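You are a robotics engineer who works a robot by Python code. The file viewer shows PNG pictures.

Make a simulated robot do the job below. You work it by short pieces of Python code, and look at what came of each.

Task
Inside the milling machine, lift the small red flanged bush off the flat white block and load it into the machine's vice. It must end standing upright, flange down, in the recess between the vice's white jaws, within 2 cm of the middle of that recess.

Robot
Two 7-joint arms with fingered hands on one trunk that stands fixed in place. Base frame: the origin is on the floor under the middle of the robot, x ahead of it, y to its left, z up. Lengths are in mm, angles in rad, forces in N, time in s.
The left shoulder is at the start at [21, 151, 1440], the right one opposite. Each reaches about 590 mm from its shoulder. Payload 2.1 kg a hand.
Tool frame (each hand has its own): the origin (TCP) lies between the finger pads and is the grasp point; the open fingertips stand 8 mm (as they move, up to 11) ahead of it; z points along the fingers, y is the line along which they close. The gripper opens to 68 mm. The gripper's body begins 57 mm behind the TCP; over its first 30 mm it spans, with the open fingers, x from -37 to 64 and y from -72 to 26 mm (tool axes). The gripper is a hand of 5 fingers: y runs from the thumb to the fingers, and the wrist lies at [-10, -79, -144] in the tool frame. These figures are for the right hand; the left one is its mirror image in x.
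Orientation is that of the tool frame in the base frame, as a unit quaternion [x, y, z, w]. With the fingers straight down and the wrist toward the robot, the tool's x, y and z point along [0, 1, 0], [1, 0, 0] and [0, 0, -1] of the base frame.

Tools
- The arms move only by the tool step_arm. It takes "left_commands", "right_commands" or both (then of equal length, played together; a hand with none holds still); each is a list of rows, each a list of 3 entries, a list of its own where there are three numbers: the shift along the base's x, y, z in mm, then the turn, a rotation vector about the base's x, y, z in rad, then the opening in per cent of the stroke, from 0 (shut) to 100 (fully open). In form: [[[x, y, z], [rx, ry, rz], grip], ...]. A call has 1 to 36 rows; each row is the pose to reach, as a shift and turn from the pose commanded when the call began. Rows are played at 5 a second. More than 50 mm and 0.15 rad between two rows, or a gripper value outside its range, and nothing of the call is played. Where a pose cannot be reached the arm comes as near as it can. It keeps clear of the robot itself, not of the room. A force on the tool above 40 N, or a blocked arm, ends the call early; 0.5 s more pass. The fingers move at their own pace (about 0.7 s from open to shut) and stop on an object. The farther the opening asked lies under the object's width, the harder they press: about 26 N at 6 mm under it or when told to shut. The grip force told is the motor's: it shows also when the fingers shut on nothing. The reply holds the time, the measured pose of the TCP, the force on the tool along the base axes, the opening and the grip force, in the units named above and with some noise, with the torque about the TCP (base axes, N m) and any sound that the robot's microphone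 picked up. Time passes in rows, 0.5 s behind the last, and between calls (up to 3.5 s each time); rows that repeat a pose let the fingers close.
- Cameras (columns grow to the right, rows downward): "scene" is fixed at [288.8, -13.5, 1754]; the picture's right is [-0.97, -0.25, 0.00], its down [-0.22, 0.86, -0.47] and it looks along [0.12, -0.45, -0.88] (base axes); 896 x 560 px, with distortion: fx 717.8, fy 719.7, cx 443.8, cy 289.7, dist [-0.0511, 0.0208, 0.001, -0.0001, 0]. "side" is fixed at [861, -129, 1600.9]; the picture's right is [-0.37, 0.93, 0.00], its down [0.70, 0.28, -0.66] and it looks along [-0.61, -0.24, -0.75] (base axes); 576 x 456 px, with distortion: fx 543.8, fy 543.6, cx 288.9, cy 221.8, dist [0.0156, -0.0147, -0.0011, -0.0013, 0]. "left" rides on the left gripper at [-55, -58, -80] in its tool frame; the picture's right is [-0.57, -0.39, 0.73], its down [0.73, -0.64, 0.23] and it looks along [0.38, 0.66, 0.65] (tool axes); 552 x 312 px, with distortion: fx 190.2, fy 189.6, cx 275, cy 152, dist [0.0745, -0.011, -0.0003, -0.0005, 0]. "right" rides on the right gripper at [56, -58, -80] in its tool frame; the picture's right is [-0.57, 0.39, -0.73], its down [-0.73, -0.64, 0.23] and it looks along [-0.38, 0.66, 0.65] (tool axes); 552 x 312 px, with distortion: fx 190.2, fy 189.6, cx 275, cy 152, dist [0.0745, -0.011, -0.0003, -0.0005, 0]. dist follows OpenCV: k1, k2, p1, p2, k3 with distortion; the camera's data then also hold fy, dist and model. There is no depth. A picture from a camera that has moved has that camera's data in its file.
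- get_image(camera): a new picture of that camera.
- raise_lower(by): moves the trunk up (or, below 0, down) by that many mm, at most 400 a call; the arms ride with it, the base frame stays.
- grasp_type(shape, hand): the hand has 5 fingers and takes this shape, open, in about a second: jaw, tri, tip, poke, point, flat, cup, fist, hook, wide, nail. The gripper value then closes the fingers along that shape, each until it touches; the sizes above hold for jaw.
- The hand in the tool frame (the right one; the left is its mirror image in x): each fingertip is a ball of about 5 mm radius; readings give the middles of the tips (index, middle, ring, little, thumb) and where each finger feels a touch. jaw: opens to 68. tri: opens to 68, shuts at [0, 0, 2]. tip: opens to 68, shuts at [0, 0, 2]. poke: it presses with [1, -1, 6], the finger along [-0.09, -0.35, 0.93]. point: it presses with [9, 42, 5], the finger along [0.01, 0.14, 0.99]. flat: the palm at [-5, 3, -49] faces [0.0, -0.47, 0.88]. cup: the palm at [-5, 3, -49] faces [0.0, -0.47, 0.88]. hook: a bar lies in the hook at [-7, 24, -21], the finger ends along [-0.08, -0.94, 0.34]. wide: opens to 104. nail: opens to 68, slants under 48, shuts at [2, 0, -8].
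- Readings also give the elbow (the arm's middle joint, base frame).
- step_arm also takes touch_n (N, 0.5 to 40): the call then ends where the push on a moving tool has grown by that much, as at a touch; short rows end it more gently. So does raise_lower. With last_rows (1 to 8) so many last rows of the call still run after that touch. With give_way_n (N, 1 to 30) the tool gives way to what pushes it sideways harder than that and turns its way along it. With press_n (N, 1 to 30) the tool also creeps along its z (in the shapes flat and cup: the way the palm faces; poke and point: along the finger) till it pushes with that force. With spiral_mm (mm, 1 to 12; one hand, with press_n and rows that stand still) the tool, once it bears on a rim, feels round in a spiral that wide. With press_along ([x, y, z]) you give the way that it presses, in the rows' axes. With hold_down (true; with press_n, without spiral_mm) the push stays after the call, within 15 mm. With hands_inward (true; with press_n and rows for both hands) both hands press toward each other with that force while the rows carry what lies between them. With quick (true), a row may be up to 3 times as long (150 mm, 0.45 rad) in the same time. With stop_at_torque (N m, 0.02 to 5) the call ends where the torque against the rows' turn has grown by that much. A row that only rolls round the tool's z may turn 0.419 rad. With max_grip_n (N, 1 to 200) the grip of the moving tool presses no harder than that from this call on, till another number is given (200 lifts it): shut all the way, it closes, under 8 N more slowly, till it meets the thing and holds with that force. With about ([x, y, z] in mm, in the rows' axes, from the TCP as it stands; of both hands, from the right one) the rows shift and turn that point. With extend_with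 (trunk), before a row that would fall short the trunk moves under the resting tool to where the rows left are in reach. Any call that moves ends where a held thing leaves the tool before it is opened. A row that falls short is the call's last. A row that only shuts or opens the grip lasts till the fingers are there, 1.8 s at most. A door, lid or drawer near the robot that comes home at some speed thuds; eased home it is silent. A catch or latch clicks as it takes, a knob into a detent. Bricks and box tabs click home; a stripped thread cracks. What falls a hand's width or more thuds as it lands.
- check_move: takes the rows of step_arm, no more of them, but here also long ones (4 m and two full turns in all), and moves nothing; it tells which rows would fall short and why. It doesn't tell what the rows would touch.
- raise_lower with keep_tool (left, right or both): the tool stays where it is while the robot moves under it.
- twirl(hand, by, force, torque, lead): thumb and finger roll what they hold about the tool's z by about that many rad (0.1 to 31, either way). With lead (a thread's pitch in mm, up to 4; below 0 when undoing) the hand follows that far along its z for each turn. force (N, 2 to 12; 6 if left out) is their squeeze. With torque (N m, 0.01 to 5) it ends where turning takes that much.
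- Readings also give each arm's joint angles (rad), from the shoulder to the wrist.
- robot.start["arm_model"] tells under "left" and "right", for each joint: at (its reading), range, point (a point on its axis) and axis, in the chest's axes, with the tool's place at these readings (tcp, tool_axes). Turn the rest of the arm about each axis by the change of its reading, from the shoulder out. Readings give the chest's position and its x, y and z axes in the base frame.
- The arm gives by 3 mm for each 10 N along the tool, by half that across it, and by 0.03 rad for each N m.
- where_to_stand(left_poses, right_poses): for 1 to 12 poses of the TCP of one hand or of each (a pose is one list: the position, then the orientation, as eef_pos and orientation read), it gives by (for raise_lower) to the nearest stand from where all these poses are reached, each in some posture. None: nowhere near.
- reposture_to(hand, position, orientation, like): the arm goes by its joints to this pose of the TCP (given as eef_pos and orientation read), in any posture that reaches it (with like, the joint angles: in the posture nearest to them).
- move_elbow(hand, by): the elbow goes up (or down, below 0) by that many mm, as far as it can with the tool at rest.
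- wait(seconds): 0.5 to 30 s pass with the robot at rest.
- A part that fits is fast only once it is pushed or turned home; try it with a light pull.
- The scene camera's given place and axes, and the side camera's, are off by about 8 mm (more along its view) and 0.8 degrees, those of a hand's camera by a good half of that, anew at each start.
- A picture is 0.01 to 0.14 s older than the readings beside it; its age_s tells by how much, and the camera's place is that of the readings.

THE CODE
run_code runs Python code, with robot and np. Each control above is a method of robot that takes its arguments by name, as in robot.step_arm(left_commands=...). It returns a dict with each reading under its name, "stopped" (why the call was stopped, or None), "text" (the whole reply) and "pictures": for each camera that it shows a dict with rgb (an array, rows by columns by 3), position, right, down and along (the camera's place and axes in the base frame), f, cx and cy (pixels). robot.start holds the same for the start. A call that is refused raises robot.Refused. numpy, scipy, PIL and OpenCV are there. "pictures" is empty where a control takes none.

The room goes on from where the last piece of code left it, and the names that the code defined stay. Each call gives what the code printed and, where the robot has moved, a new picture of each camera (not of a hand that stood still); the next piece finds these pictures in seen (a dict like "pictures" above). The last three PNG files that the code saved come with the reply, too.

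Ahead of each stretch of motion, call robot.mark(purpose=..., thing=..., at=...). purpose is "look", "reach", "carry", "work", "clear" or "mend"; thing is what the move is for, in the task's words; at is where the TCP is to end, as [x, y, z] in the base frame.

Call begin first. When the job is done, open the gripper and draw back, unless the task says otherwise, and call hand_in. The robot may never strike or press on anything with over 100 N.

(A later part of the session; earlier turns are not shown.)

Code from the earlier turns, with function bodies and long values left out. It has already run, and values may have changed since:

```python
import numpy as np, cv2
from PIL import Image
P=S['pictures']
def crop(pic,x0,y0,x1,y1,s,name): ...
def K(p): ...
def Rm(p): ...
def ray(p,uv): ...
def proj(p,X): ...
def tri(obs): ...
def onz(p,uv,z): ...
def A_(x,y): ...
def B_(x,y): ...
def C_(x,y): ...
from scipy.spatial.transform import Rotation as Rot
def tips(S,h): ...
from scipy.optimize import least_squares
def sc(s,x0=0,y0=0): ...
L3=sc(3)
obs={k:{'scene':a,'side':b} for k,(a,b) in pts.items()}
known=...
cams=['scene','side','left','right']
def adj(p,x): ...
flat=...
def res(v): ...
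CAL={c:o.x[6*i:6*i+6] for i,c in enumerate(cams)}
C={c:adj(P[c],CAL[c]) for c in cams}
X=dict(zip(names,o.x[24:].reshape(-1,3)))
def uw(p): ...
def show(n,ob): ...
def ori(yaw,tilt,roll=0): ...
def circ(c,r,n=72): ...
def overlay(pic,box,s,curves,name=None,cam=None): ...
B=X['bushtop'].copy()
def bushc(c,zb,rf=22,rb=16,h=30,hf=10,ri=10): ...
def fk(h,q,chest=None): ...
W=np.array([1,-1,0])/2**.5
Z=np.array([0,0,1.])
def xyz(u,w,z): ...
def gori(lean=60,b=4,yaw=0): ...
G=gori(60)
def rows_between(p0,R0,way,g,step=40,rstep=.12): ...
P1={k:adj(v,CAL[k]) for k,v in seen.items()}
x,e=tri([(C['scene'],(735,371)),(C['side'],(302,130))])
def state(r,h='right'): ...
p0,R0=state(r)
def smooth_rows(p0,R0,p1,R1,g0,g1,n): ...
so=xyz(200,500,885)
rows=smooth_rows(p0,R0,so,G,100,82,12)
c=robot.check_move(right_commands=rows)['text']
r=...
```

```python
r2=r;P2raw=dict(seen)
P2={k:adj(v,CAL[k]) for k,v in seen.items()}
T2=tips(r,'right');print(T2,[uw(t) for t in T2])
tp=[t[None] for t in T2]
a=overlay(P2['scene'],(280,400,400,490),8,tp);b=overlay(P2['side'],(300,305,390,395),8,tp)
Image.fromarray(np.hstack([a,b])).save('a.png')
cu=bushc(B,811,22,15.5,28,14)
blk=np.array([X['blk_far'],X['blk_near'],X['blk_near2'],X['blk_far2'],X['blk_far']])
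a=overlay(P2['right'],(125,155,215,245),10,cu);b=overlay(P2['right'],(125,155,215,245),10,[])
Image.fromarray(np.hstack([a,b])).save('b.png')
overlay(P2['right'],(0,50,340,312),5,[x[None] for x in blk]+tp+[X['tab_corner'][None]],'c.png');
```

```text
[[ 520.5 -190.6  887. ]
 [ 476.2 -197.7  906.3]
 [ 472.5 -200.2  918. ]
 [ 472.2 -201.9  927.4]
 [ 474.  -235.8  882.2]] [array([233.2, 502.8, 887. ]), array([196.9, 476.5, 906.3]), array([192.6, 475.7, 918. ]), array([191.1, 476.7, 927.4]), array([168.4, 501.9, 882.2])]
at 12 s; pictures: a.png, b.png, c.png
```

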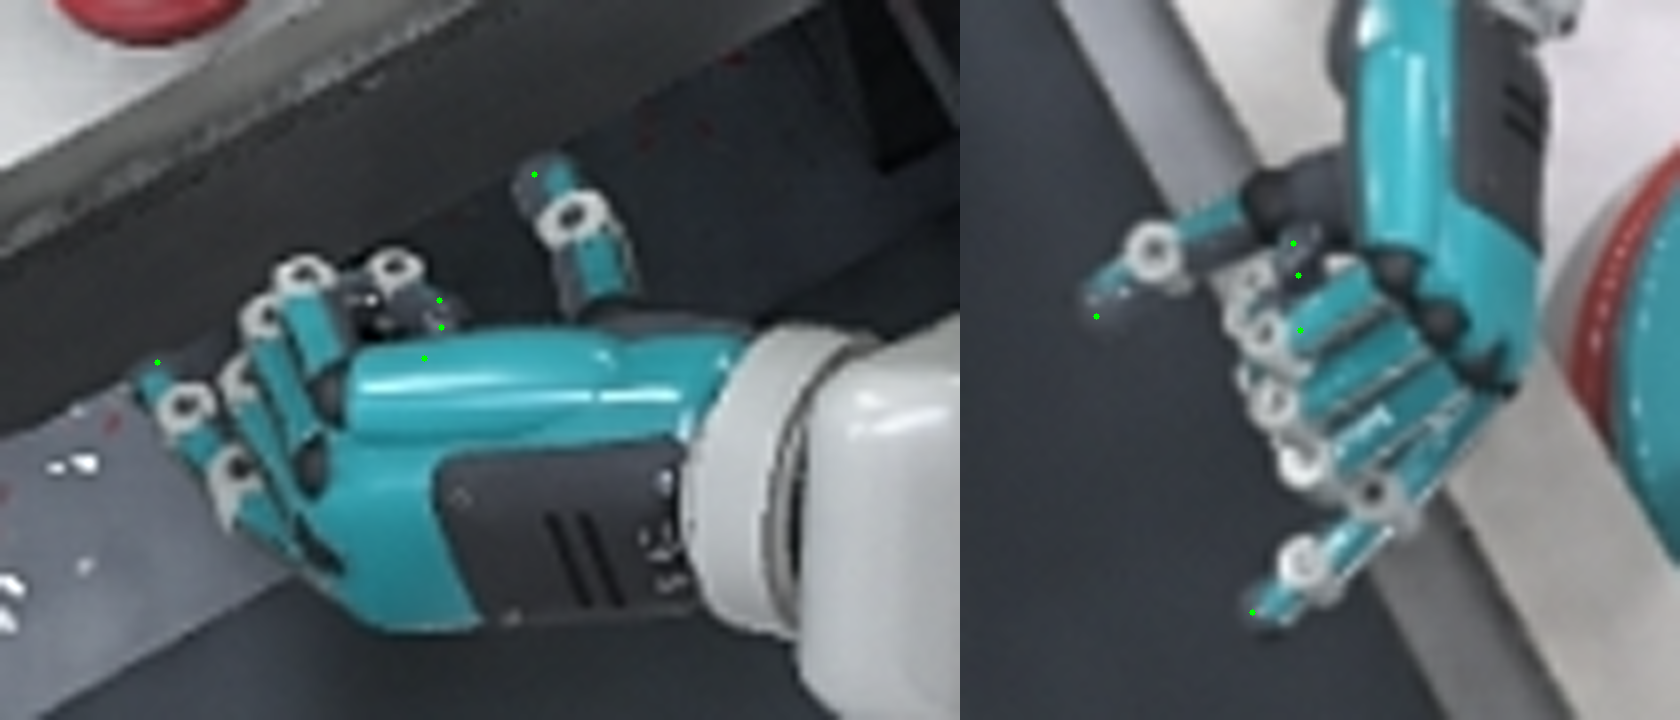

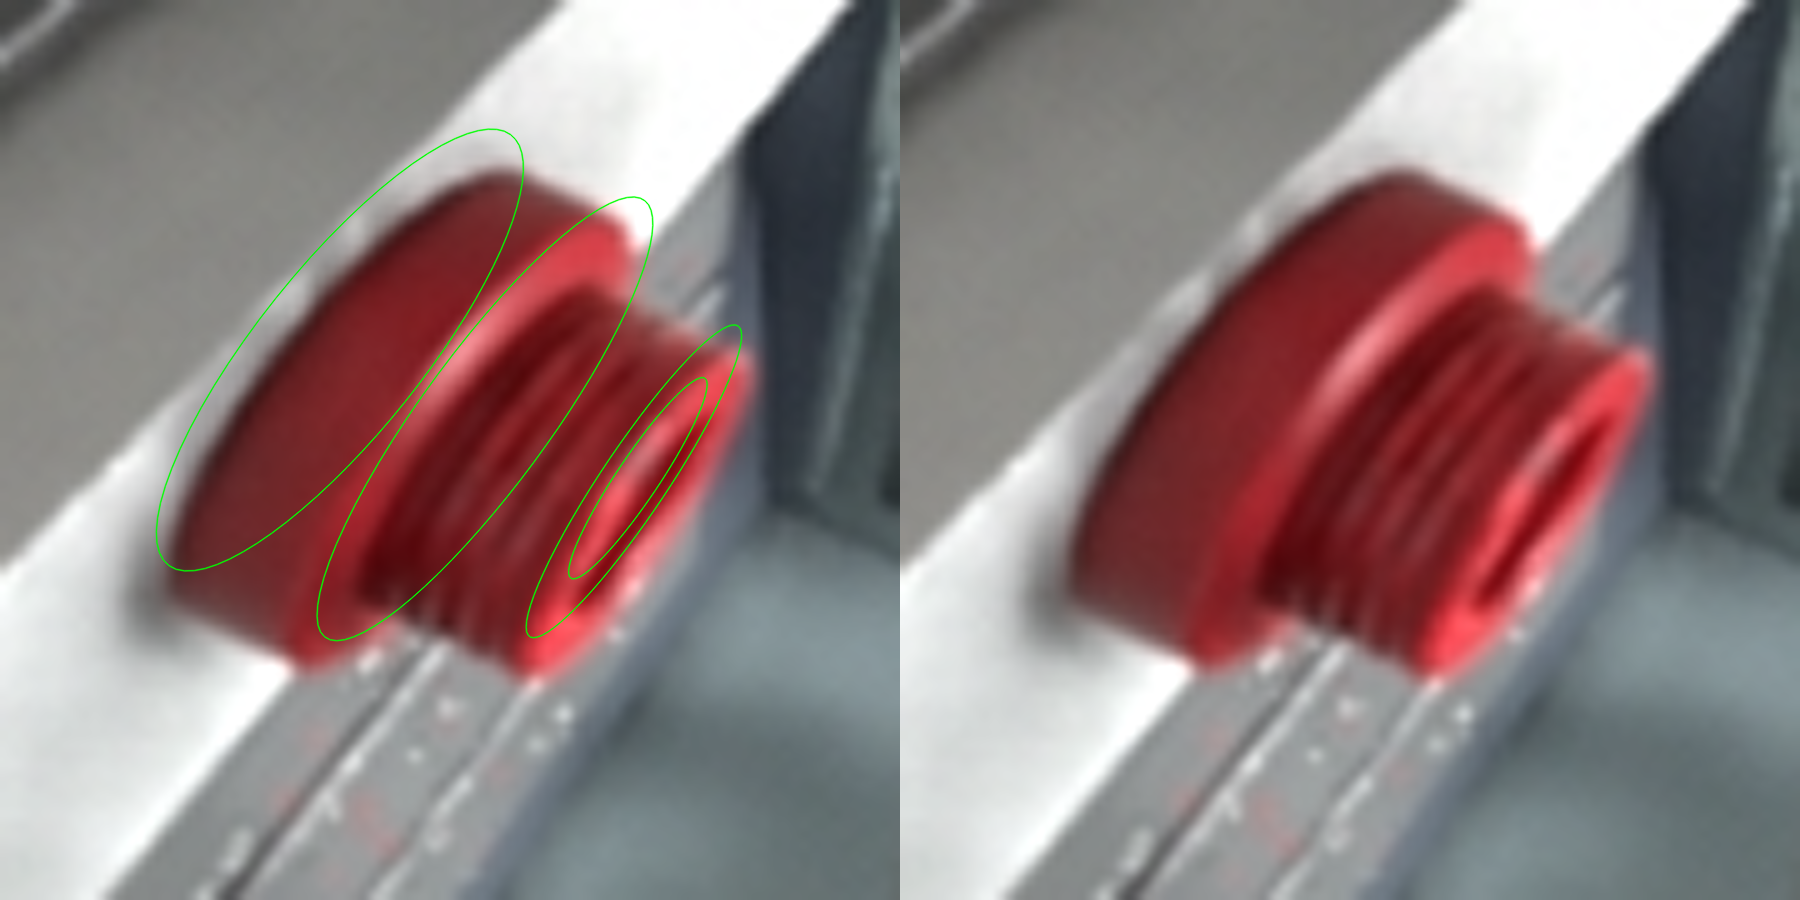

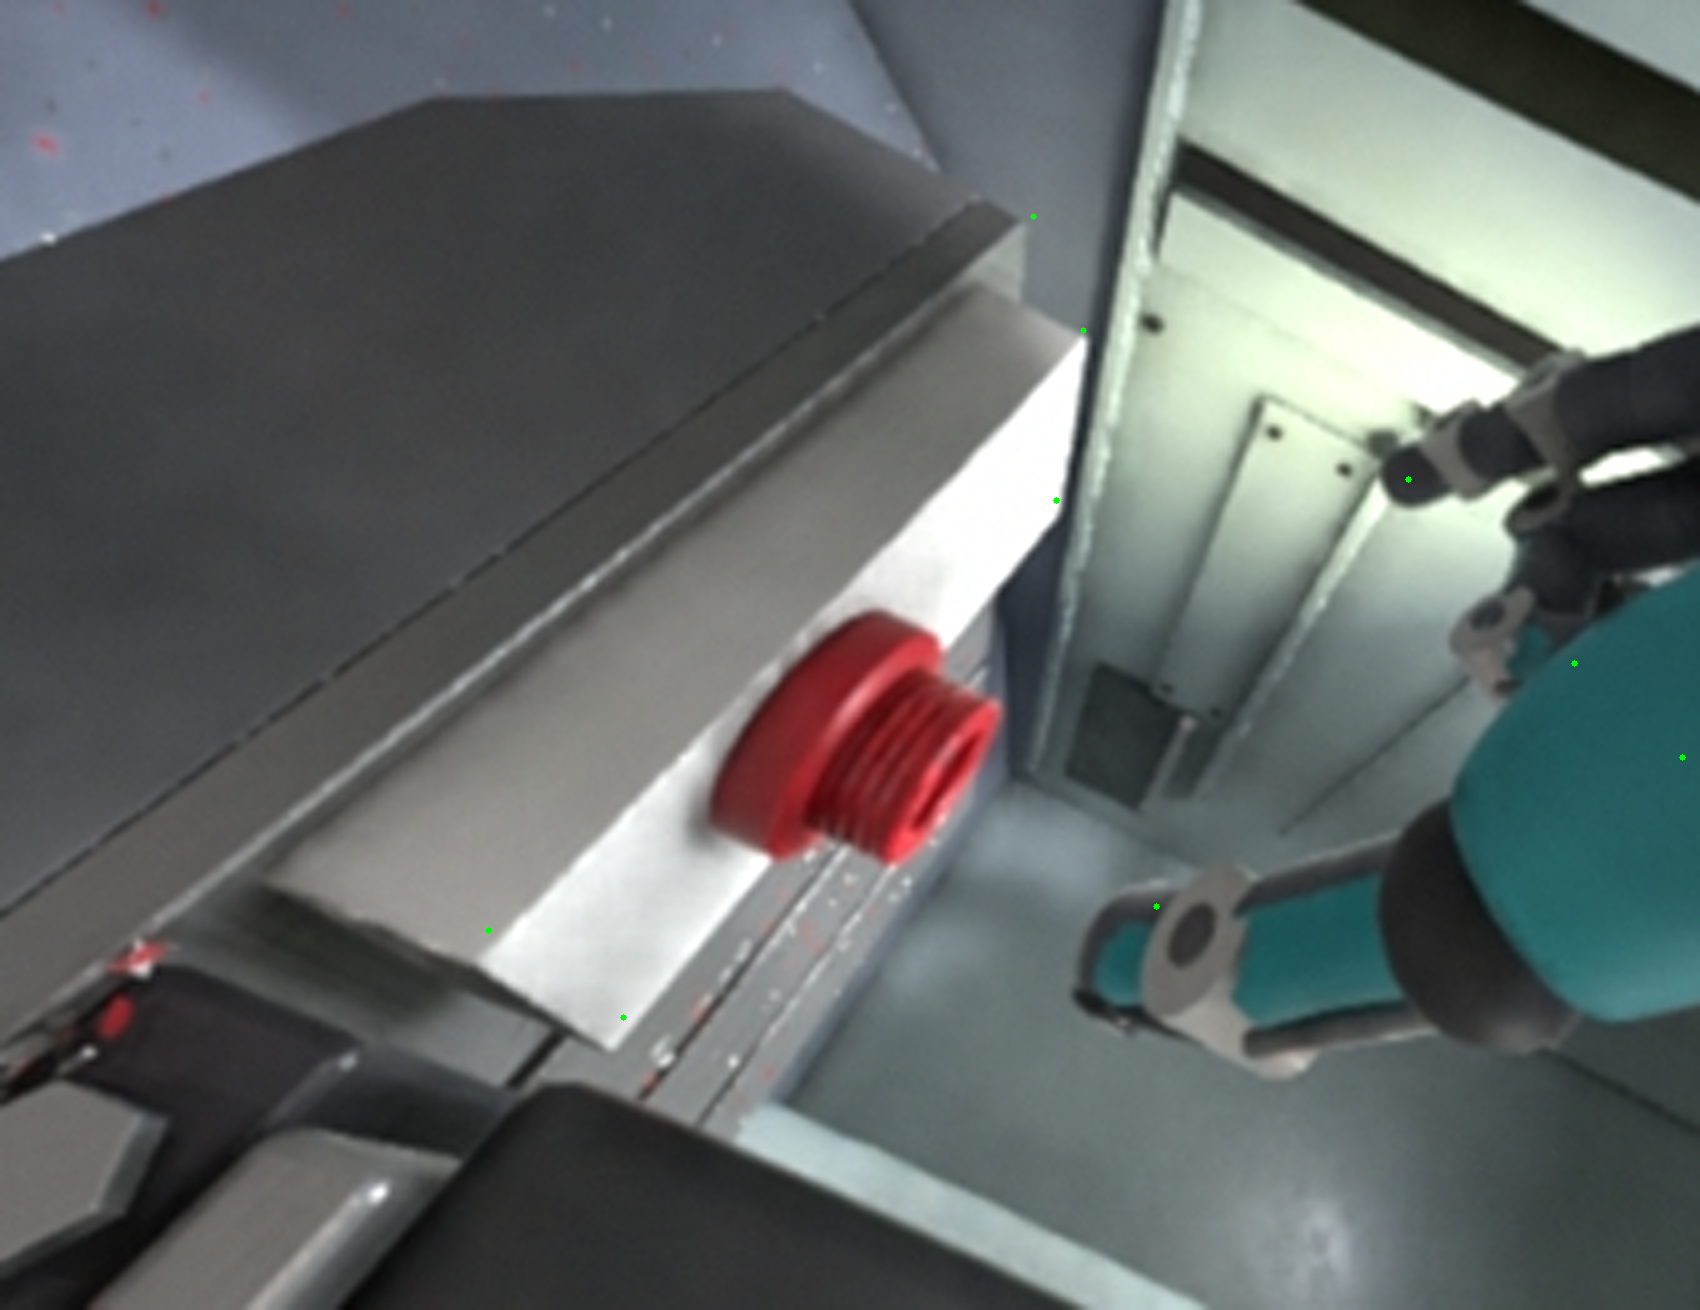

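```python
R5=sc(5,0,50);R10=sc(10,125,155);SA=sc(8,280,400);SB=lambda x,y:sc(8,300,305)(x-960,y)
views={c:(c,P[c]) for c in cams};views['right2']=('right',P2raw['right'])
obs['bushtop']['right2']=R10(637,514)
obs['blk_near']['right2']=R5(480,964);obs['blk_far']['right2']=R5(609,1049);obs['blk_near2']['right2']=R5(1085,338);obs['blk_far2']['right2']=R5(1060,514);obs['tab_corner']['right2']=R5(1022,220)
known2=known+[('scene',T2[0],SA(156,366)),('scene',T2[4],SA(535,178)),('side',T2[0],SB(1257,609)),('side',T2[4],SB(1102,313)),('right2',T2[0],R5(1411,477))]
def bundle(kn,v0=None):
    names=list(obs)
    X0=np.array([tri([(adj(views[c][1],CAL[views[c][0]]),uv) for c,uv in obs[n].items()])[0] for n in names])
    def res(v):
        r=[];Cc={k:adj(p,v[6*cams.index(c):6*cams.index(c)+6]) for k,(c,p) in views.items()};Xx=v[24:].reshape(-1,3)
        for i,c in enumerate(cams):
            s=1 if i<2 else .6
            r+=list(v[6*i:6*i+3]/(s*np.array([4,4,8])))+list(v[6*i+3:6*i+6]/(s*.009))
        for n,x in zip(names,Xx):
            for c,uv in obs[n].items(): r+=list((proj(Cc[c],x)[0]-uv)/(.6 if c in cams else 1.))
        for c,x,uv in kn: r+=list((proj(Cc[c],x)[0]-uv)/(.8 if c in('scene','side') else 1.5))
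        for g in flat:
            z=np.array([Xx[names.index(n),2] for n in g]);r+=list((z-z.mean())/.5)
        return np.array(r)
    o=least_squares(res,np.r_[np.concatenate([CAL[c] for c in cams]),X0.ravel()],loss='soft_l1',x_scale='jac')
    cal={c:o.x[6*i:6*i+6] for i,c in enumerate(cams)};Xn=dict(zip(names,o.x[24:].reshape(-1,3)))
    print(o.cost)
    for c in cams:print(c,cal[c][:3],np.degrees(cal[c][3:]))
    Cc={k:adj(p,cal[c]) for k,(c,p) in views.items()}
    for n in names:print(n,uw(Xn[n]),max(np.abs(proj(Cc[c],Xn[n])[0]-uv).max() for c,uv in obs[n].items()).round(1))
    for c,x,uv in kn:print(c,proj(Cc[c],x)[0]-uv)
    return cal,Xn,Cc
CAL,X,C=bundle(known2)
B=X['bushtop'];zb=X['blk_near'][2]
cu=bushc(B,zb,22,16,B[2]-zb,12)
a=overlay(C['right2'],(125,155,215,245),8,cu);b=overlay(C['scene'],(275,365,320,410),16,cu);c=overlay(C['side'],(243,385,288,430),16,cu)
Image.fromarray(np.hstack([a,b,c])).save('a.png')
```

```text
21.008694871222616
scene [  1.6  -0.1 -17.3] [-0.5 -0.1 -0.1]
side [ 0.  -1.5  5.2] [0.4 0.2 0.3]
left [-1.3  2.6  2.6] [ 0.1 -0.2  0. ]
right [2.1 5.8 6.3] [-0.3  0.3  0.1]
bushtop [201.8 598.6 841.9] 0.5
screw1 [-95.5 654.2 952.2] 0.3
screw2 [-95.  608.2 952.2] 0.4
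screw3 [-131.9  654.   943.8] 0.1
screw4 [-131.9  608.   943.8] 0.1
mj_far_back [ 40.1 673.  951. ] 0.2
mj_near_back [ 40.2 590.2 950.8] 1.1
mj_far_front [-18.3 672.8 951. ] 0.2
mj_near_front [-17.9 589.7 951. ] 0.1
earfar_in_root [-71.6 656.8 952.1] 0.1
earnear_in_root [-71.  603.9 952.1] 0.2
earfar_in_tip [-37.8 657.6 951.9] 0.7
earnear_in_tip [-38.  604.1 952. ] 0.2
blk_far [153.1 642.  814.1] 0.6
blk_near [152.5 572.3 814.2] 1.3
blk_near2 [291.7 572.5 814.1] 0.4
blk_far2 [292.1 641.4 814.3] 0.8
tab_corner [311.8 568.5 786.5] 0.3
doorL [354.7 354.7 662.4] 0.4
nozzle [326.6 594.8 502.9] 0.6
hole1 [-63.5 568.2 832.3] 0.1
hole2 [ 21.3 568.9 867.3] 0.1
hole3 [-108.5  568.1  807. ] 0.2
label [ 18.9 565.8 751.5] 0.1
side [-0.4  0.1]
side [-0.3 -0.5]
side [ 0.1 -0.3]
side [0.8 0.6]
scene [ 0.3 -0.4]
right [0.4 2.4]
right [0.2 0.4]
left [-0.5  0.5]
left [-0.1  0.1]
scene [0.3 0.6]
scene [-0.   0.4]
side [0.2 0.6]
side [-0.2  0.6]
right2 [-0.7  0.6]
at 12 s; pictures: none, as the robot has not moved
```

View /workdir/runs/start0/a.png

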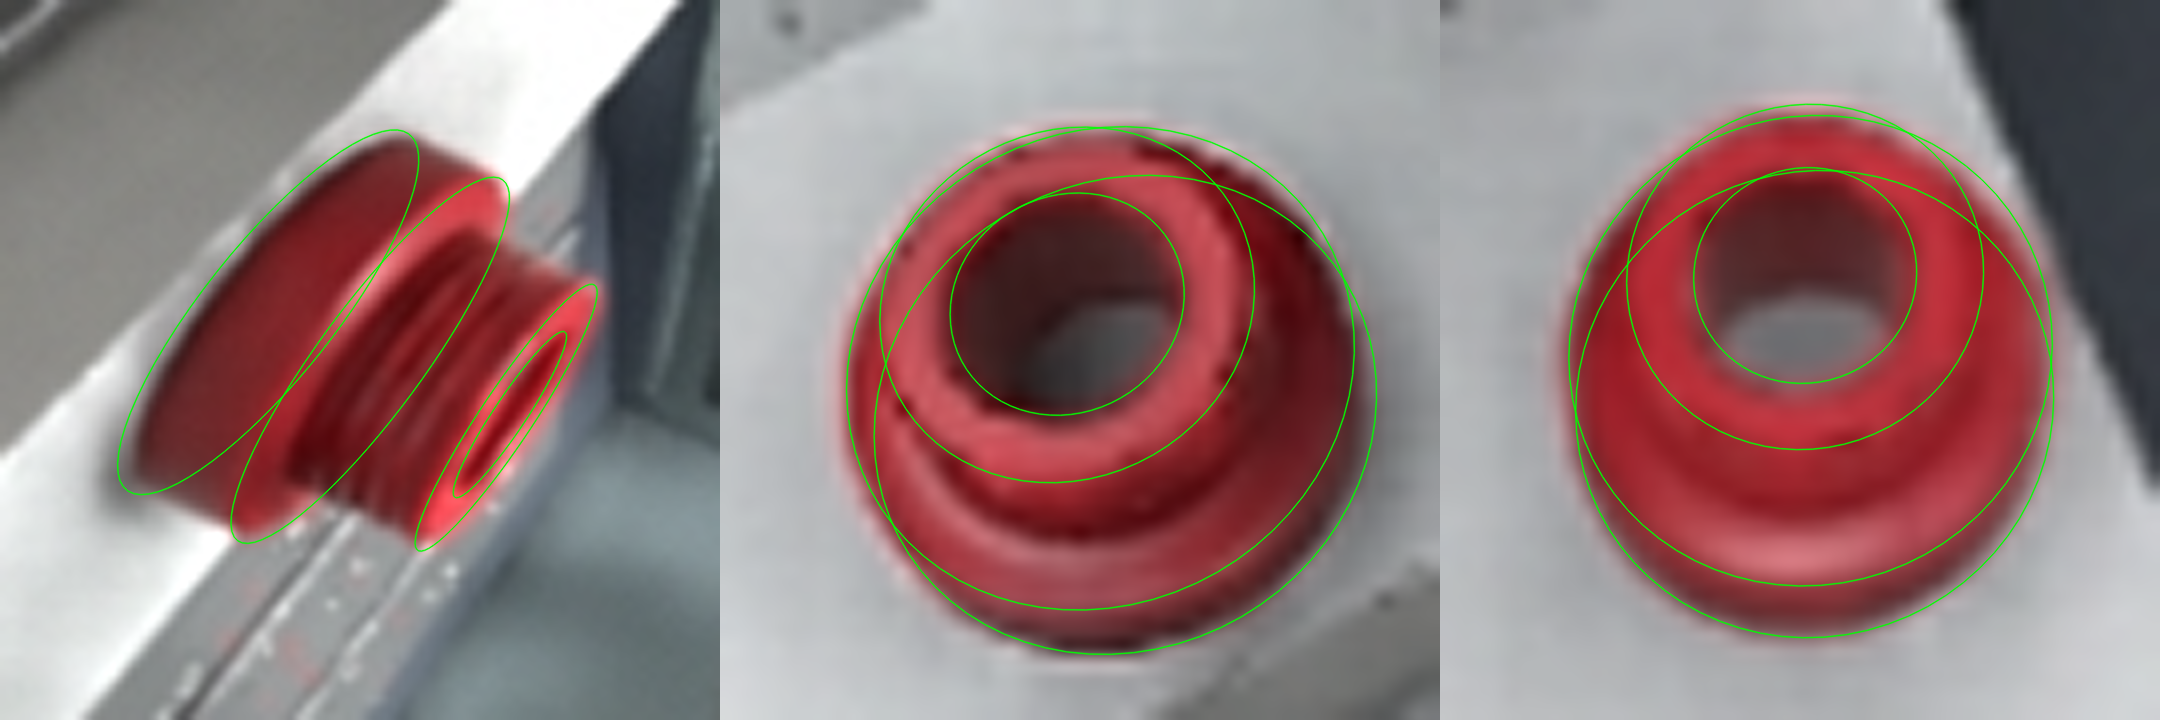

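```python
G=gori(50,0)
grasp=xyz(201.8,598.8,836.5)-G.apply([0,.5,3.5]);print(grasp)
pc=so.copy();Rc=gori(60)   # commanded pose
p0,R0=state(r)
print(p0-pc,np.degrees((R0*Rc.inv()).as_rotvec()))
rows=smooth_rows(pc,Rc,grasp,G,82,78,6)
c=robot.check_move(right_commands=rows)['text'];print(c)
if c.startswith('every'):
    robot.mark(purpose="reach",thing="small red flanged bush",at=[float(v) for v in grasp])
    r=robot.step_arm(right_commands=rows);print(r['text'])
    print(state(r)[0]-grasp,[uw(t) for t in tips(r,'right')])
```

```text
[ 563.9 -279.2  838.7]
[ 0.  -0.3  0.9] [ 0.1 -0.  -0. ]
every row is in reach
right fingertips at the last pose, as now bent (base frame): [[589.0, -257.0, 837.0], [548.0, -266.0, 863.0], [548.0, -270.0, 875.0], [549.0, -271.0, 883.0], [542.0, -303.0, 837.0]]
time: 13.5
left_eef_pos: [298.8, -19.5, 704.0]
left_orientation: [0.707, 0.707, 0.0, -0.001]
left_contact_force: [-0.1, 0.0, 0.5]
left_wrist_torque: [-0.02, 0.0, 0.01]
left_opening: 67.6
left_finger_force: 0.2
left_shape: jaw
left_fingertips: [[-4.6, 37.1, 1.6], [7.1, 38.8, 2.8], [17.7, 38.8, 0.0], [27.8, 37.1, -12.3], [0.8, -38.8, 0.8]]
left_joint angles: [0.349, 0.002, -0.867, 2.117, -0.36, -1.787, 0.731]
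left_elbow: [114.5, 132.3, 747.1]
right_eef_pos: [566.0, -280.4, 838.8]
right_orientation: [0.346, 0.837, -0.158, 0.393]
right_contact_force: [-0.5, 0.5, -1.7]
right_wrist_torque: [-0.05, 0.03, -0.01]
right_opening: 52.9
right_finger_force: 0.1
right_shape: tip
right_fingertips: [[-0.2, 31.4, 3.9], [-5.9, -1.5, -30.8], [-15.9, -5.0, -37.5], [-24.6, -5.8, -41.4], [-0.6, -31.6, 1.6]]
right_joint angles: [1.243, 0.572, -0.499, 1.031, 0.681, -0.89, -1.011]
right_elbow: [235.1, -256.4, 885.9]
right joints allow a turn about the tool's z of: [2.094, -0.524]
trunk travel left (down, up): [-199.0, 705.0]
chest position: [41.2, -0.9, 960.8]
chest axes: [[0.9851, 0.0003, -0.1722], [0.0, 1.0, 0.0015], [0.1722, -0.0014, 0.9851]]
[ 2.1 -1.2  0.1] [array([233.4, 601.5, 836.7]), array([200.2, 578.6, 863.1]), array([196.6, 579.9, 875. ]), array([195.7, 582.5, 884.2]), array([170.4, 600.3, 838. ])]
at 13 s; pictures: scene, right, side
```

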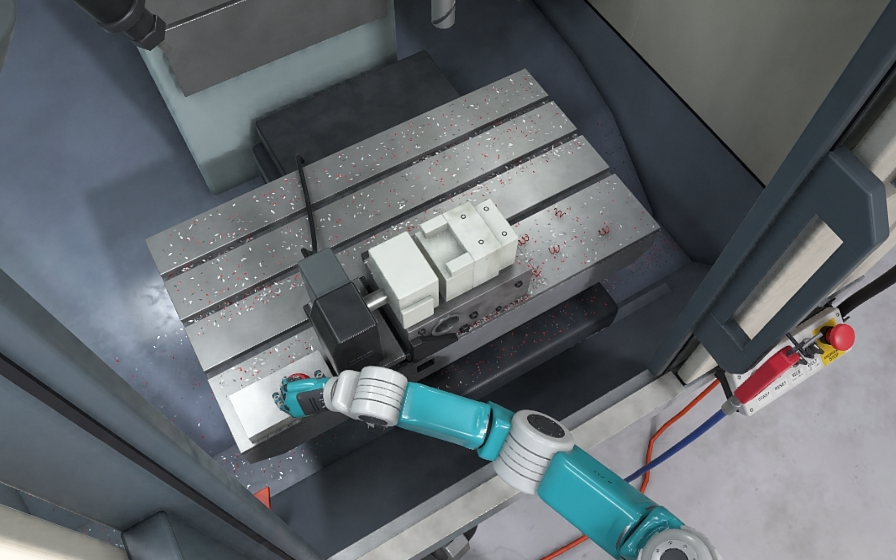

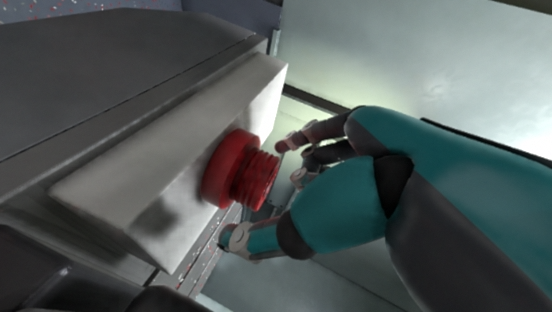

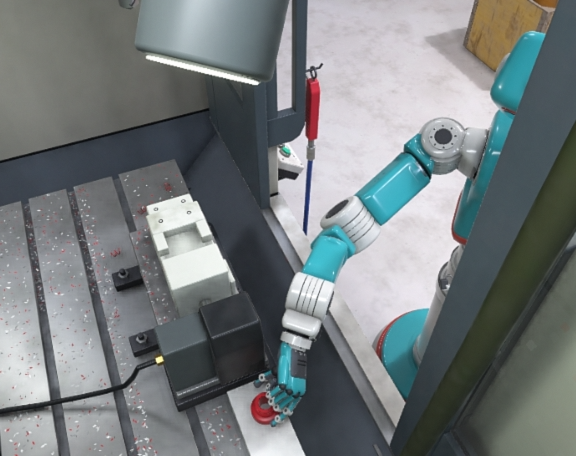

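```python
g={c:robot.get_image(camera=c) for c in ('right','side','scene')}
print(g['right'].keys());print(g['right']['text'][:900])
P3raw={c:g[c]['pictures'][c] for c in g}
P3={k:adj(v,CAL[k]) for k,v in P3raw.items()}
print(P3raw['right']['position'],seen['right']['position'])
T3=tips(r,'right');tp=[T3[0][None],T3[4][None]]
a=overlay(P3['right'],(190,115,320,265),6,cu+tp);b=overlay(P3['right'],(190,115,320,265),6,[])
Image.fromarray(np.hstack([a,b])).save('a3.png')
a=overlay(P3['side'],(235,365,305,435),12,cu[2:3]+tp);b=overlay(P3['scene'],(262,355,332,425),12,cu[2:3]+tp)
Image.fromarray(np.hstack([a,b])).save('b3.png')
```

```text
dict_keys(['stopped', 'text', 'taken', 'pictures'])
taken
[ 455.8 -251.4  847.1] [ 455.8 -251.4  847.1]
at 13 s; pictures: a3.png, b3.png
```

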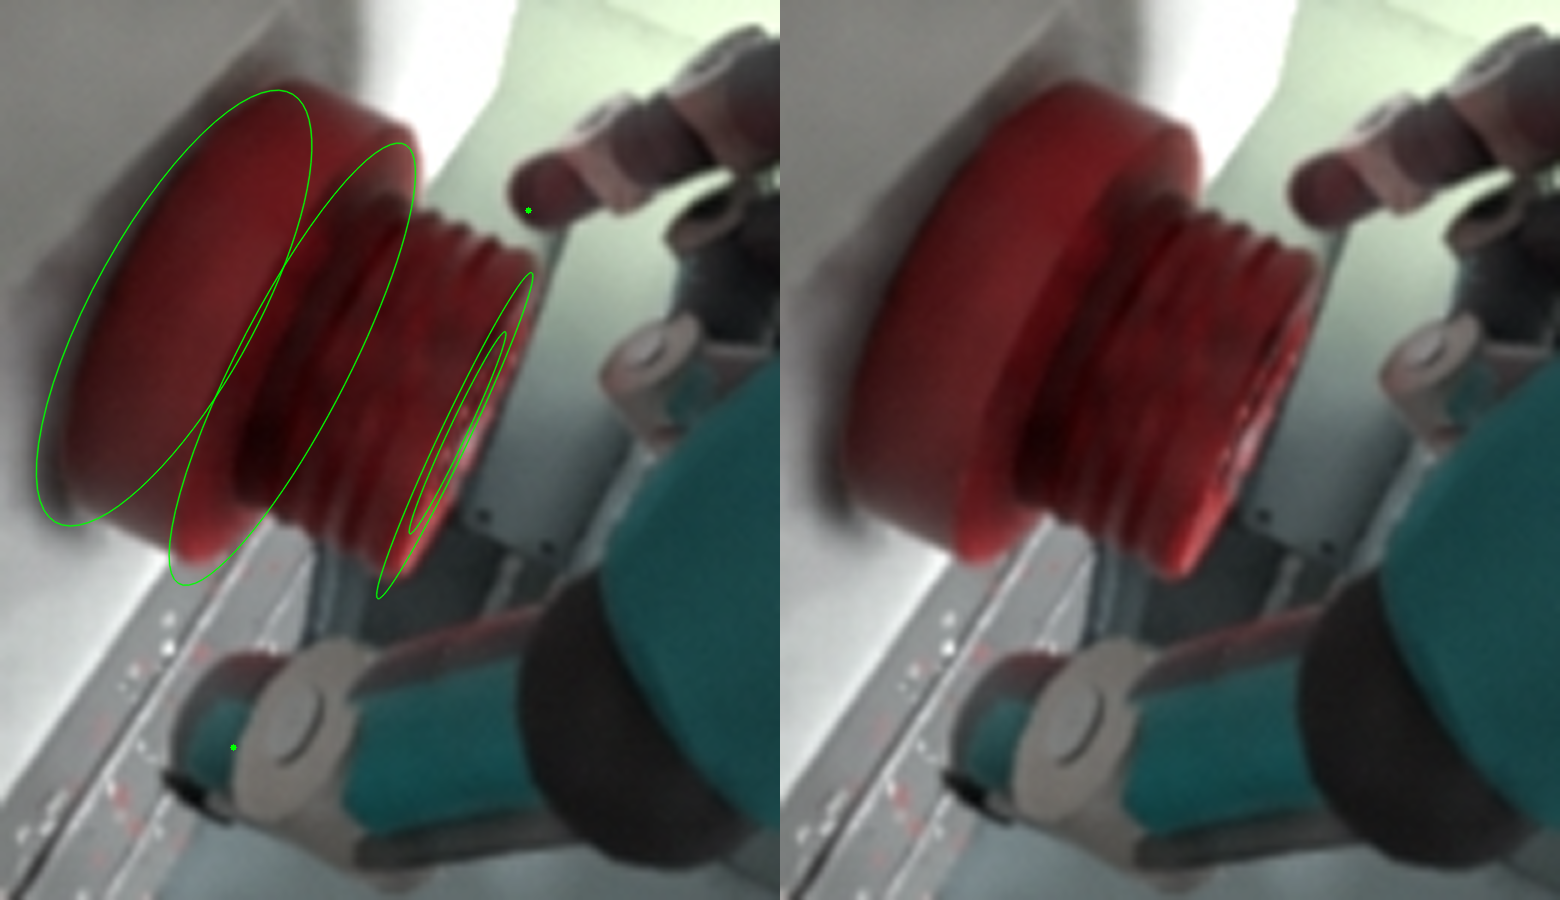

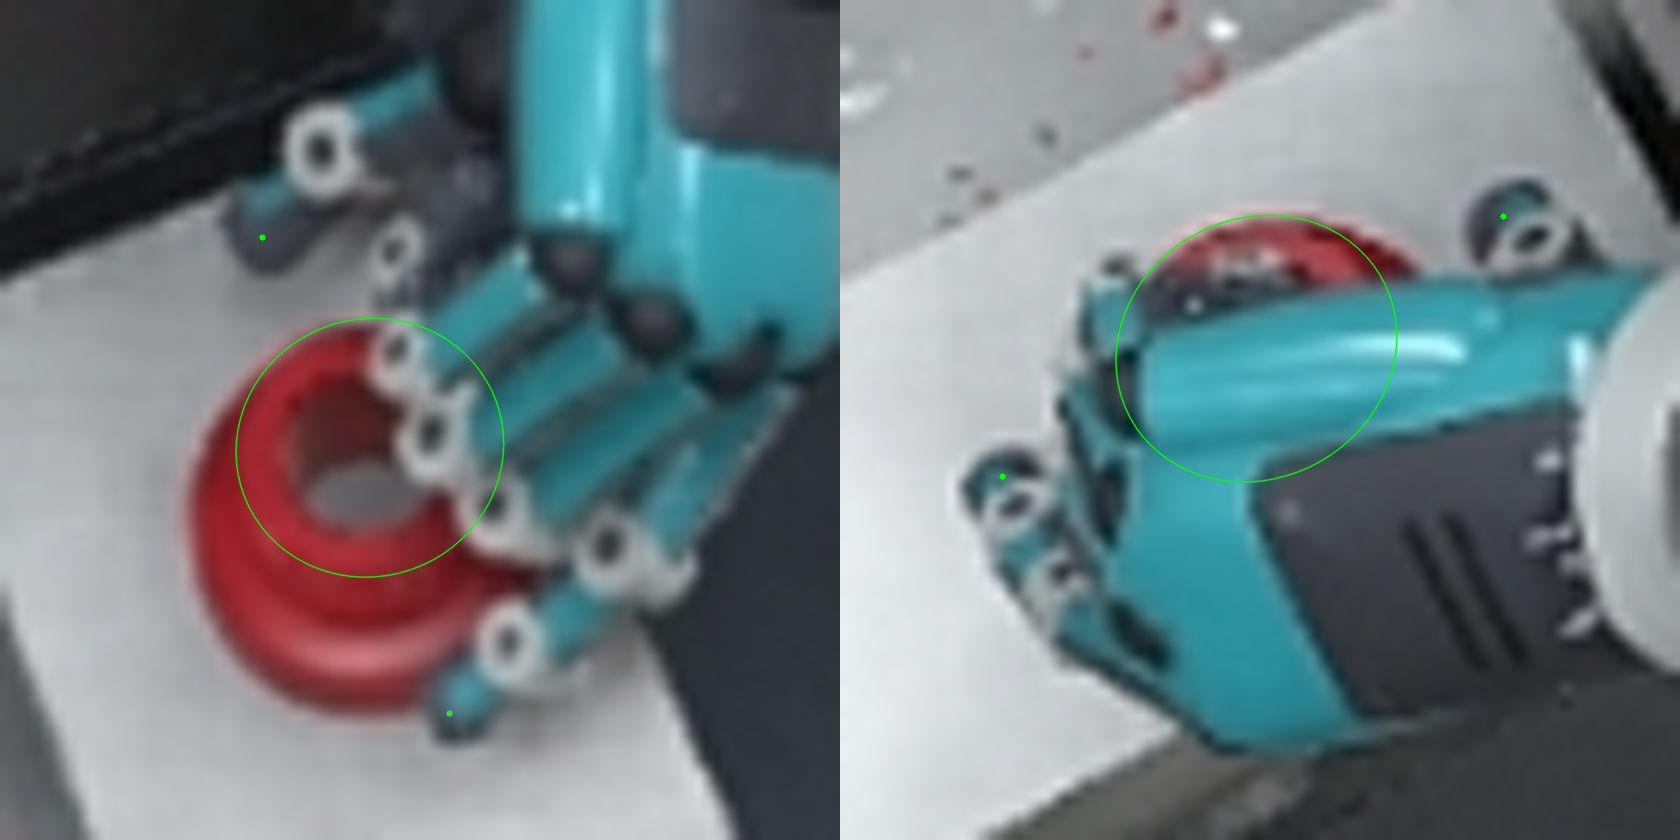

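```python
d=-1.5*W-0.5*Z
robot.mark(purpose="reach",thing="small red flanged bush",at=[float(v) for v in grasp+d])
r=robot.step_arm(right_commands=[[list(map(float,d)),[0,0,0],60],[list(map(float,d)),[0,0,0],0]],max_grip_n=12);print(r['text'])
pc=grasp+d
print(state(r)[0]-pc,[uw(t) for t in tips(r,'right')])
```

```text
time: 16.1
left_eef_pos: [299.2, -20.5, 704.7]
left_orientation: [0.707, 0.707, 0.0, -0.001]
left_contact_force: [1.2, 0.6, 0.2]
left_wrist_torque: [-0.01, 0.0, -0.03]
left_opening: 67.6
left_finger_force: 0.1
left_shape: jaw
left_fingertips: [[-4.6, 37.1, 1.6], [7.1, 38.8, 2.8], [17.7, 38.8, 0.0], [27.8, 37.1, -12.3], [0.8, -38.8, 0.8]]
left_joint angles: [0.349, 0.002, -0.867, 2.117, -0.358, -1.785, 0.731]
left_elbow: [114.5, 132.3, 747.1]
right_eef_pos: [564.2, -277.7, 837.9]
right_orientation: [0.346, 0.837, -0.158, 0.393]
right_contact_force: [-0.1, -0.3, 0.4]
right_wrist_torque: [0.03, -0.01, 0.01]
right_opening: 25.5
right_finger_force: 6.0
right_shape: tip
right_fingertips: [[0.0, 19.1, 3.1], [-5.6, -1.5, -37.2], [-15.2, -4.5, -42.9], [-24.0, -4.2, -45.9], [-0.5, -18.8, 1.5]]
right_touch: [[-0.5, 17.1, 3.4], -, -, -, [-0.2, -15.0, 2.9]]
right_joint angles: [1.229, 0.576, -0.499, 1.058, 0.67, -0.895, -0.993]
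right_elbow: [235.7, -261.7, 883.4]
right joints allow a turn about the tool's z of: [2.094, -0.524]
trunk travel left (down, up): [-199.0, 705.0]
chest position: [41.3, -0.9, 960.8]
chest axes: [[0.9851, 0.0003, -0.1723], [0.0, 1.0, 0.0015], [0.1723, -0.0014, 0.985]]
[ 1.4  0.4 -0.3] [array([221.7, 597.6, 836.1]), array([200.8, 570.4, 866. ]), array([197.7, 572.2, 877. ]), array([197.9, 575.5, 885.7]), array([183.8, 596.9, 837.2])]
at 16 s; pictures: scene, right, side
```

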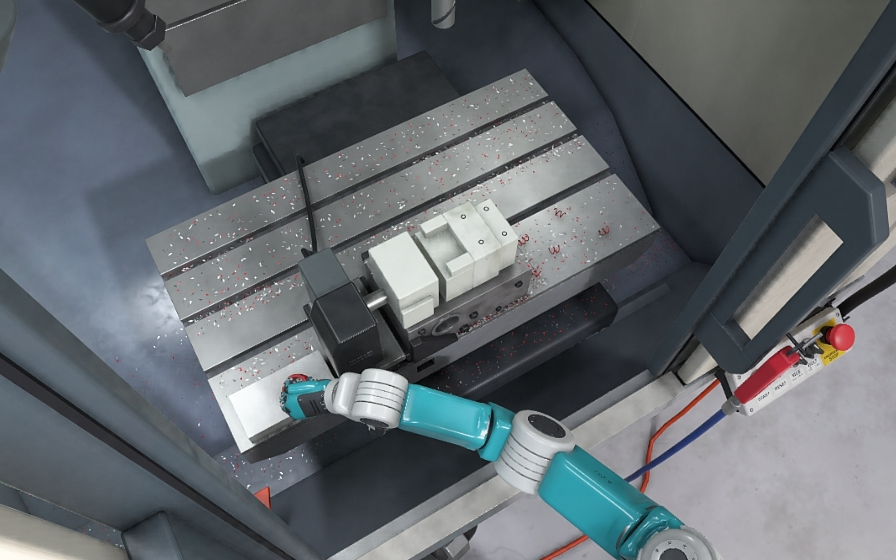

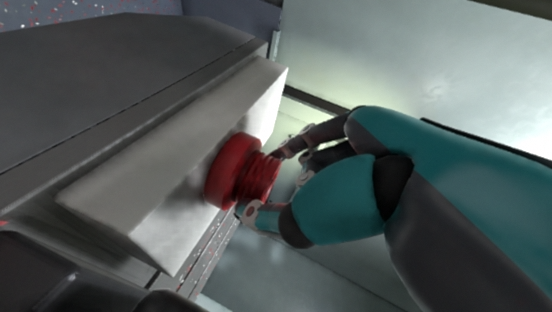

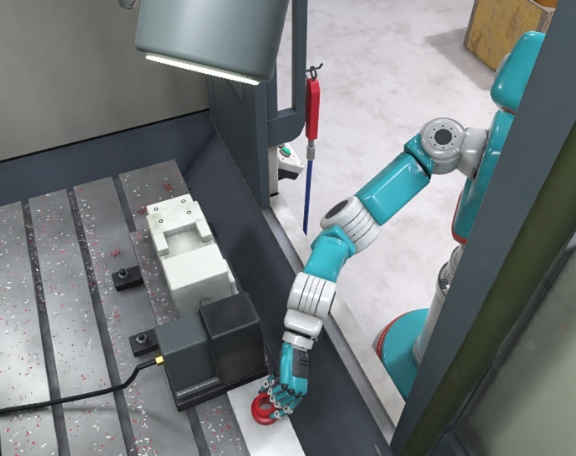

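```python
r4=r;P4raw=dict(seen);P4={k:adj(v,CAL[k]) for k,v in seen.items()}
T4=tips(r,'right');tp=[T4[0][None],T4[4][None]]
a=overlay(P4['right'],(190,115,320,265),6,cu+tp);b=overlay(P4['side'],(235,365,305,440),12,cu[2:3]+tp)
Image.fromarray(np.hstack([a,b])).save('a4.png')
from scipy.interpolate import CubicSpline
def spline_rows(p0,pts_,n,g,R0=None,R1=None):
    Q=np.array([p0]+list(pts_));s=np.r_[0,np.cumsum(np.linalg.norm(np.diff(Q,axis=0),axis=1))]
    from scipy.interpolate import PchipInterpolator
    f=PchipInterpolator(s,Q);rows=[];out=[]
    for i in range(1,n+1):
        t=i/n;k=.35*t+.65*(3*t*t-2*t**3);p=f(k*s[-1]);out.append(p)
        d=(R1*R0.inv()).as_rotvec()*k if R0 is not None else np.zeros(3)
        rows.append([list(map(float,p-p0)),list(map(float,d)),g])
    return rows,np.array(out)
print(uw(pc))
over=xyz(-46,628.5,995)
rows,out=spline_rows(pc,[xyz(201,592,870),xyz(198,562,950),xyz(160,560,1000),xyz(60,595,1008),xyz(-25,624,1003),over],16,0)
for p in out:print(uw(p))
print(robot.check_move(right_commands=rows)['text'])
```

```text
[201.3 594.6 838.2]
[201.2 594.1 850. ]
[201.  592.4 866.8]
[201.2 587.8 887.8]
[202.  577.9 912.1]
[200.5 566.1 938.2]
[191.2 559.2 966.4]
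[169.7 559.1 994.8]
[ 144.9  563.1 1002.6]
[ 114.   573.8 1005.9]
[  81.3  587.  1007.7]
[  51.5  598.  1008. ]
[  24.5  607.8 1007.1]
[   0.5  616.2 1005.6]
[ -19.7  622.5 1003.6]
[-35.4 626.4 999.9]
[-46.  628.5 995. ]
every row is in reach
right fingertips at the last pose, as now bent (base frame): [[427.0, -465.0, 993.0], [393.0, -461.0, 1023.0], [394.0, -464.0, 1034.0], [395.0, -465.0, 1043.0], [400.0, -490.0, 994.0]]
at 16 s; pictures: scene, side, a4.png
```

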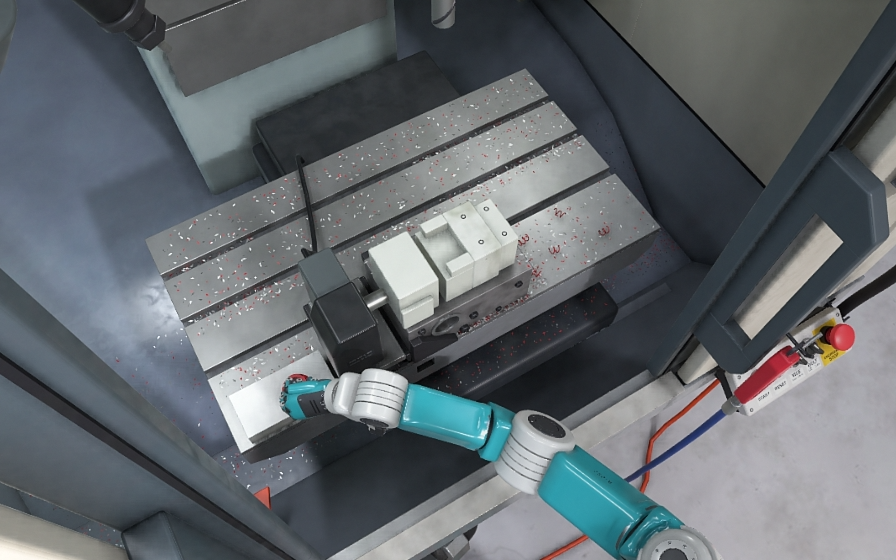

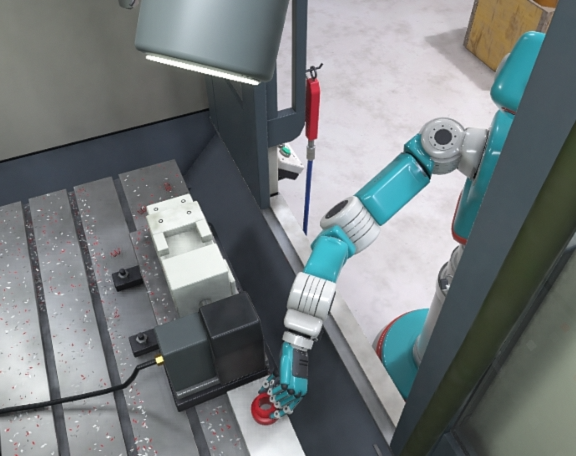

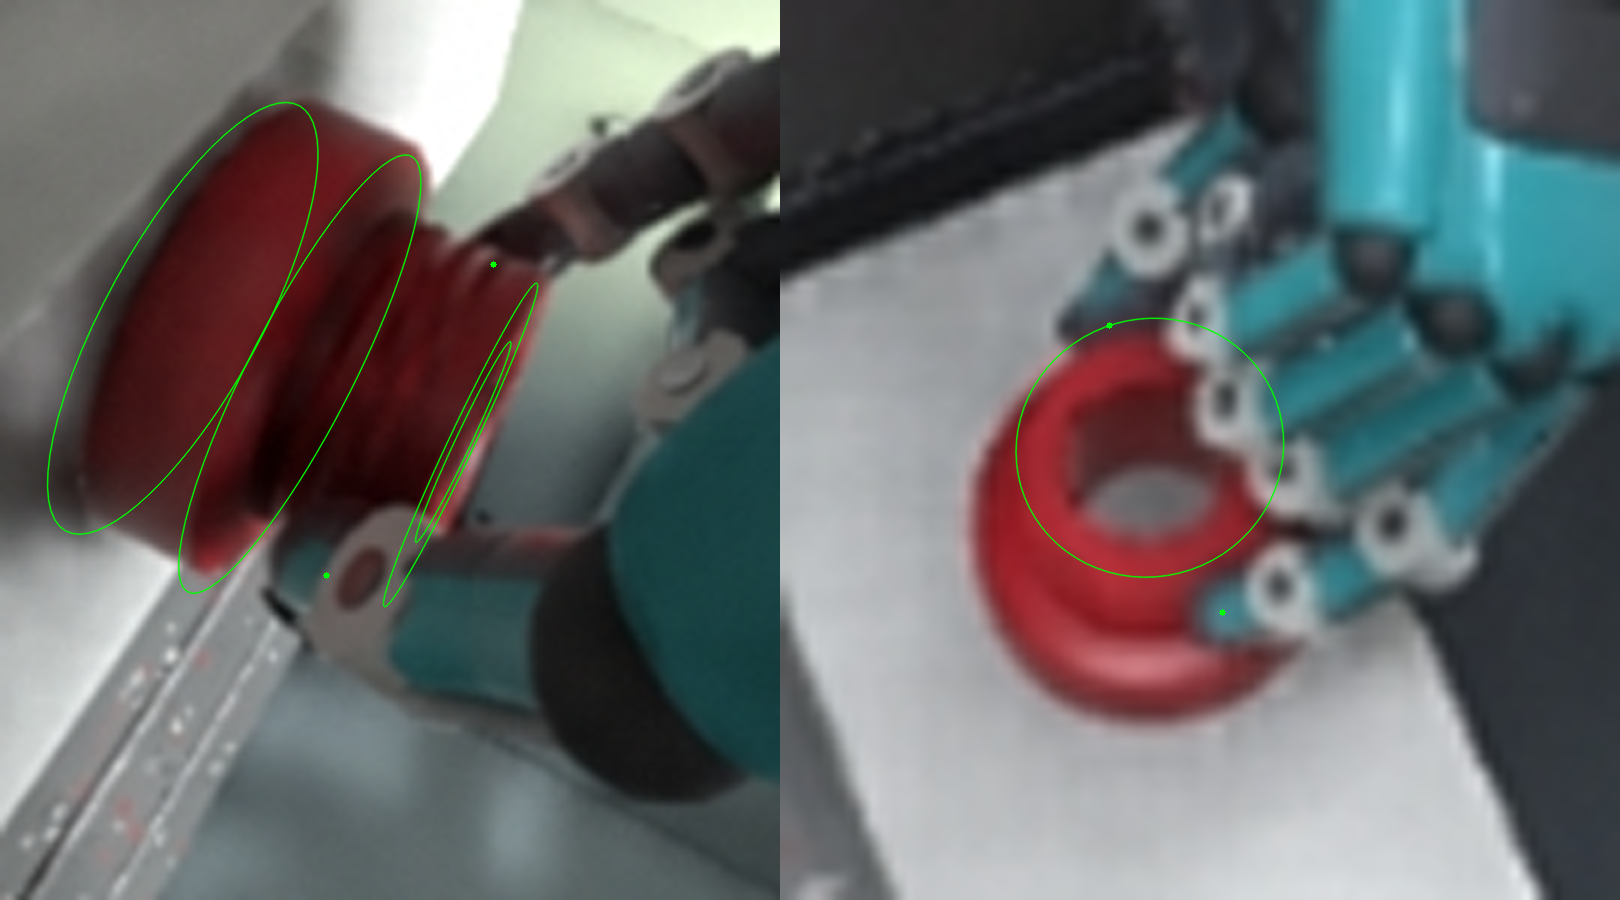

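```python
robot.mark(purpose="carry",thing="small red flanged bush",at=[float(v) for v in xyz(-46,628.5,961)])
r=robot.step_arm(right_commands=[[[0,0,z],[0,0,0],0] for z in (5,14,26,38)]);print(r['text'])
pc=pc+38*Z
P5={k:adj(v,CAL[k]) for k,v in r['pictures'].items()}
```

```text
time: 17.2
left_eef_pos: [299.1, -20.5, 704.7]
left_orientation: [0.707, 0.707, 0.0, -0.001]
left_contact_force: [0.7, -0.1, 0.9]
left_wrist_torque: [-0.01, -0.03, 0.0]
left_opening: 67.6
left_finger_force: 0.1
left_shape: jaw
left_fingertips: [[-4.6, 37.1, 1.6], [7.1, 38.8, 2.8], [17.7, 38.8, 0.0], [27.8, 37.1, -12.3], [0.8, -38.8, 0.8]]
left_joint angles: [0.349, 0.002, -0.867, 2.117, -0.36, -1.785, 0.731]
left_elbow: [114.5, 132.3, 747.1]
right_eef_pos: [561.9, -278.8, 874.5]
right_orientation: [0.346, 0.837, -0.158, 0.393]
right_contact_force: [0.3, 0.0, -0.3]
right_wrist_torque: [-0.03, -0.01, 0.01]
right_opening: 25.5
right_finger_force: 5.2
right_shape: tip
right_fingertips: [[0.0, 19.1, 3.1], [-5.6, -1.5, -37.2], [-15.2, -4.5, -42.9], [-24.0, -4.2, -45.9], [-0.5, -18.8, 1.5]]
right_touch: [[-0.1, 16.4, 3.2], -, -, -, [-0.2, -15.7, 2.3]]
right_joint angles: [1.321, 0.585, -0.496, 1.073, 0.684, -1.0, -0.995]
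right_elbow: [239.1, -264.0, 902.7]
right joints allow a turn about the tool's z of: [2.094, -0.524]
trunk travel left (down, up): [-199.0, 705.0]
chest position: [41.3, -0.9, 960.8]
chest axes: [[0.985, 0.0002, -0.1723], [0.0, 1.0, 0.0015], [0.1723, -0.0014, 0.985]]
at 17 s; pictures: scene, right, side
```

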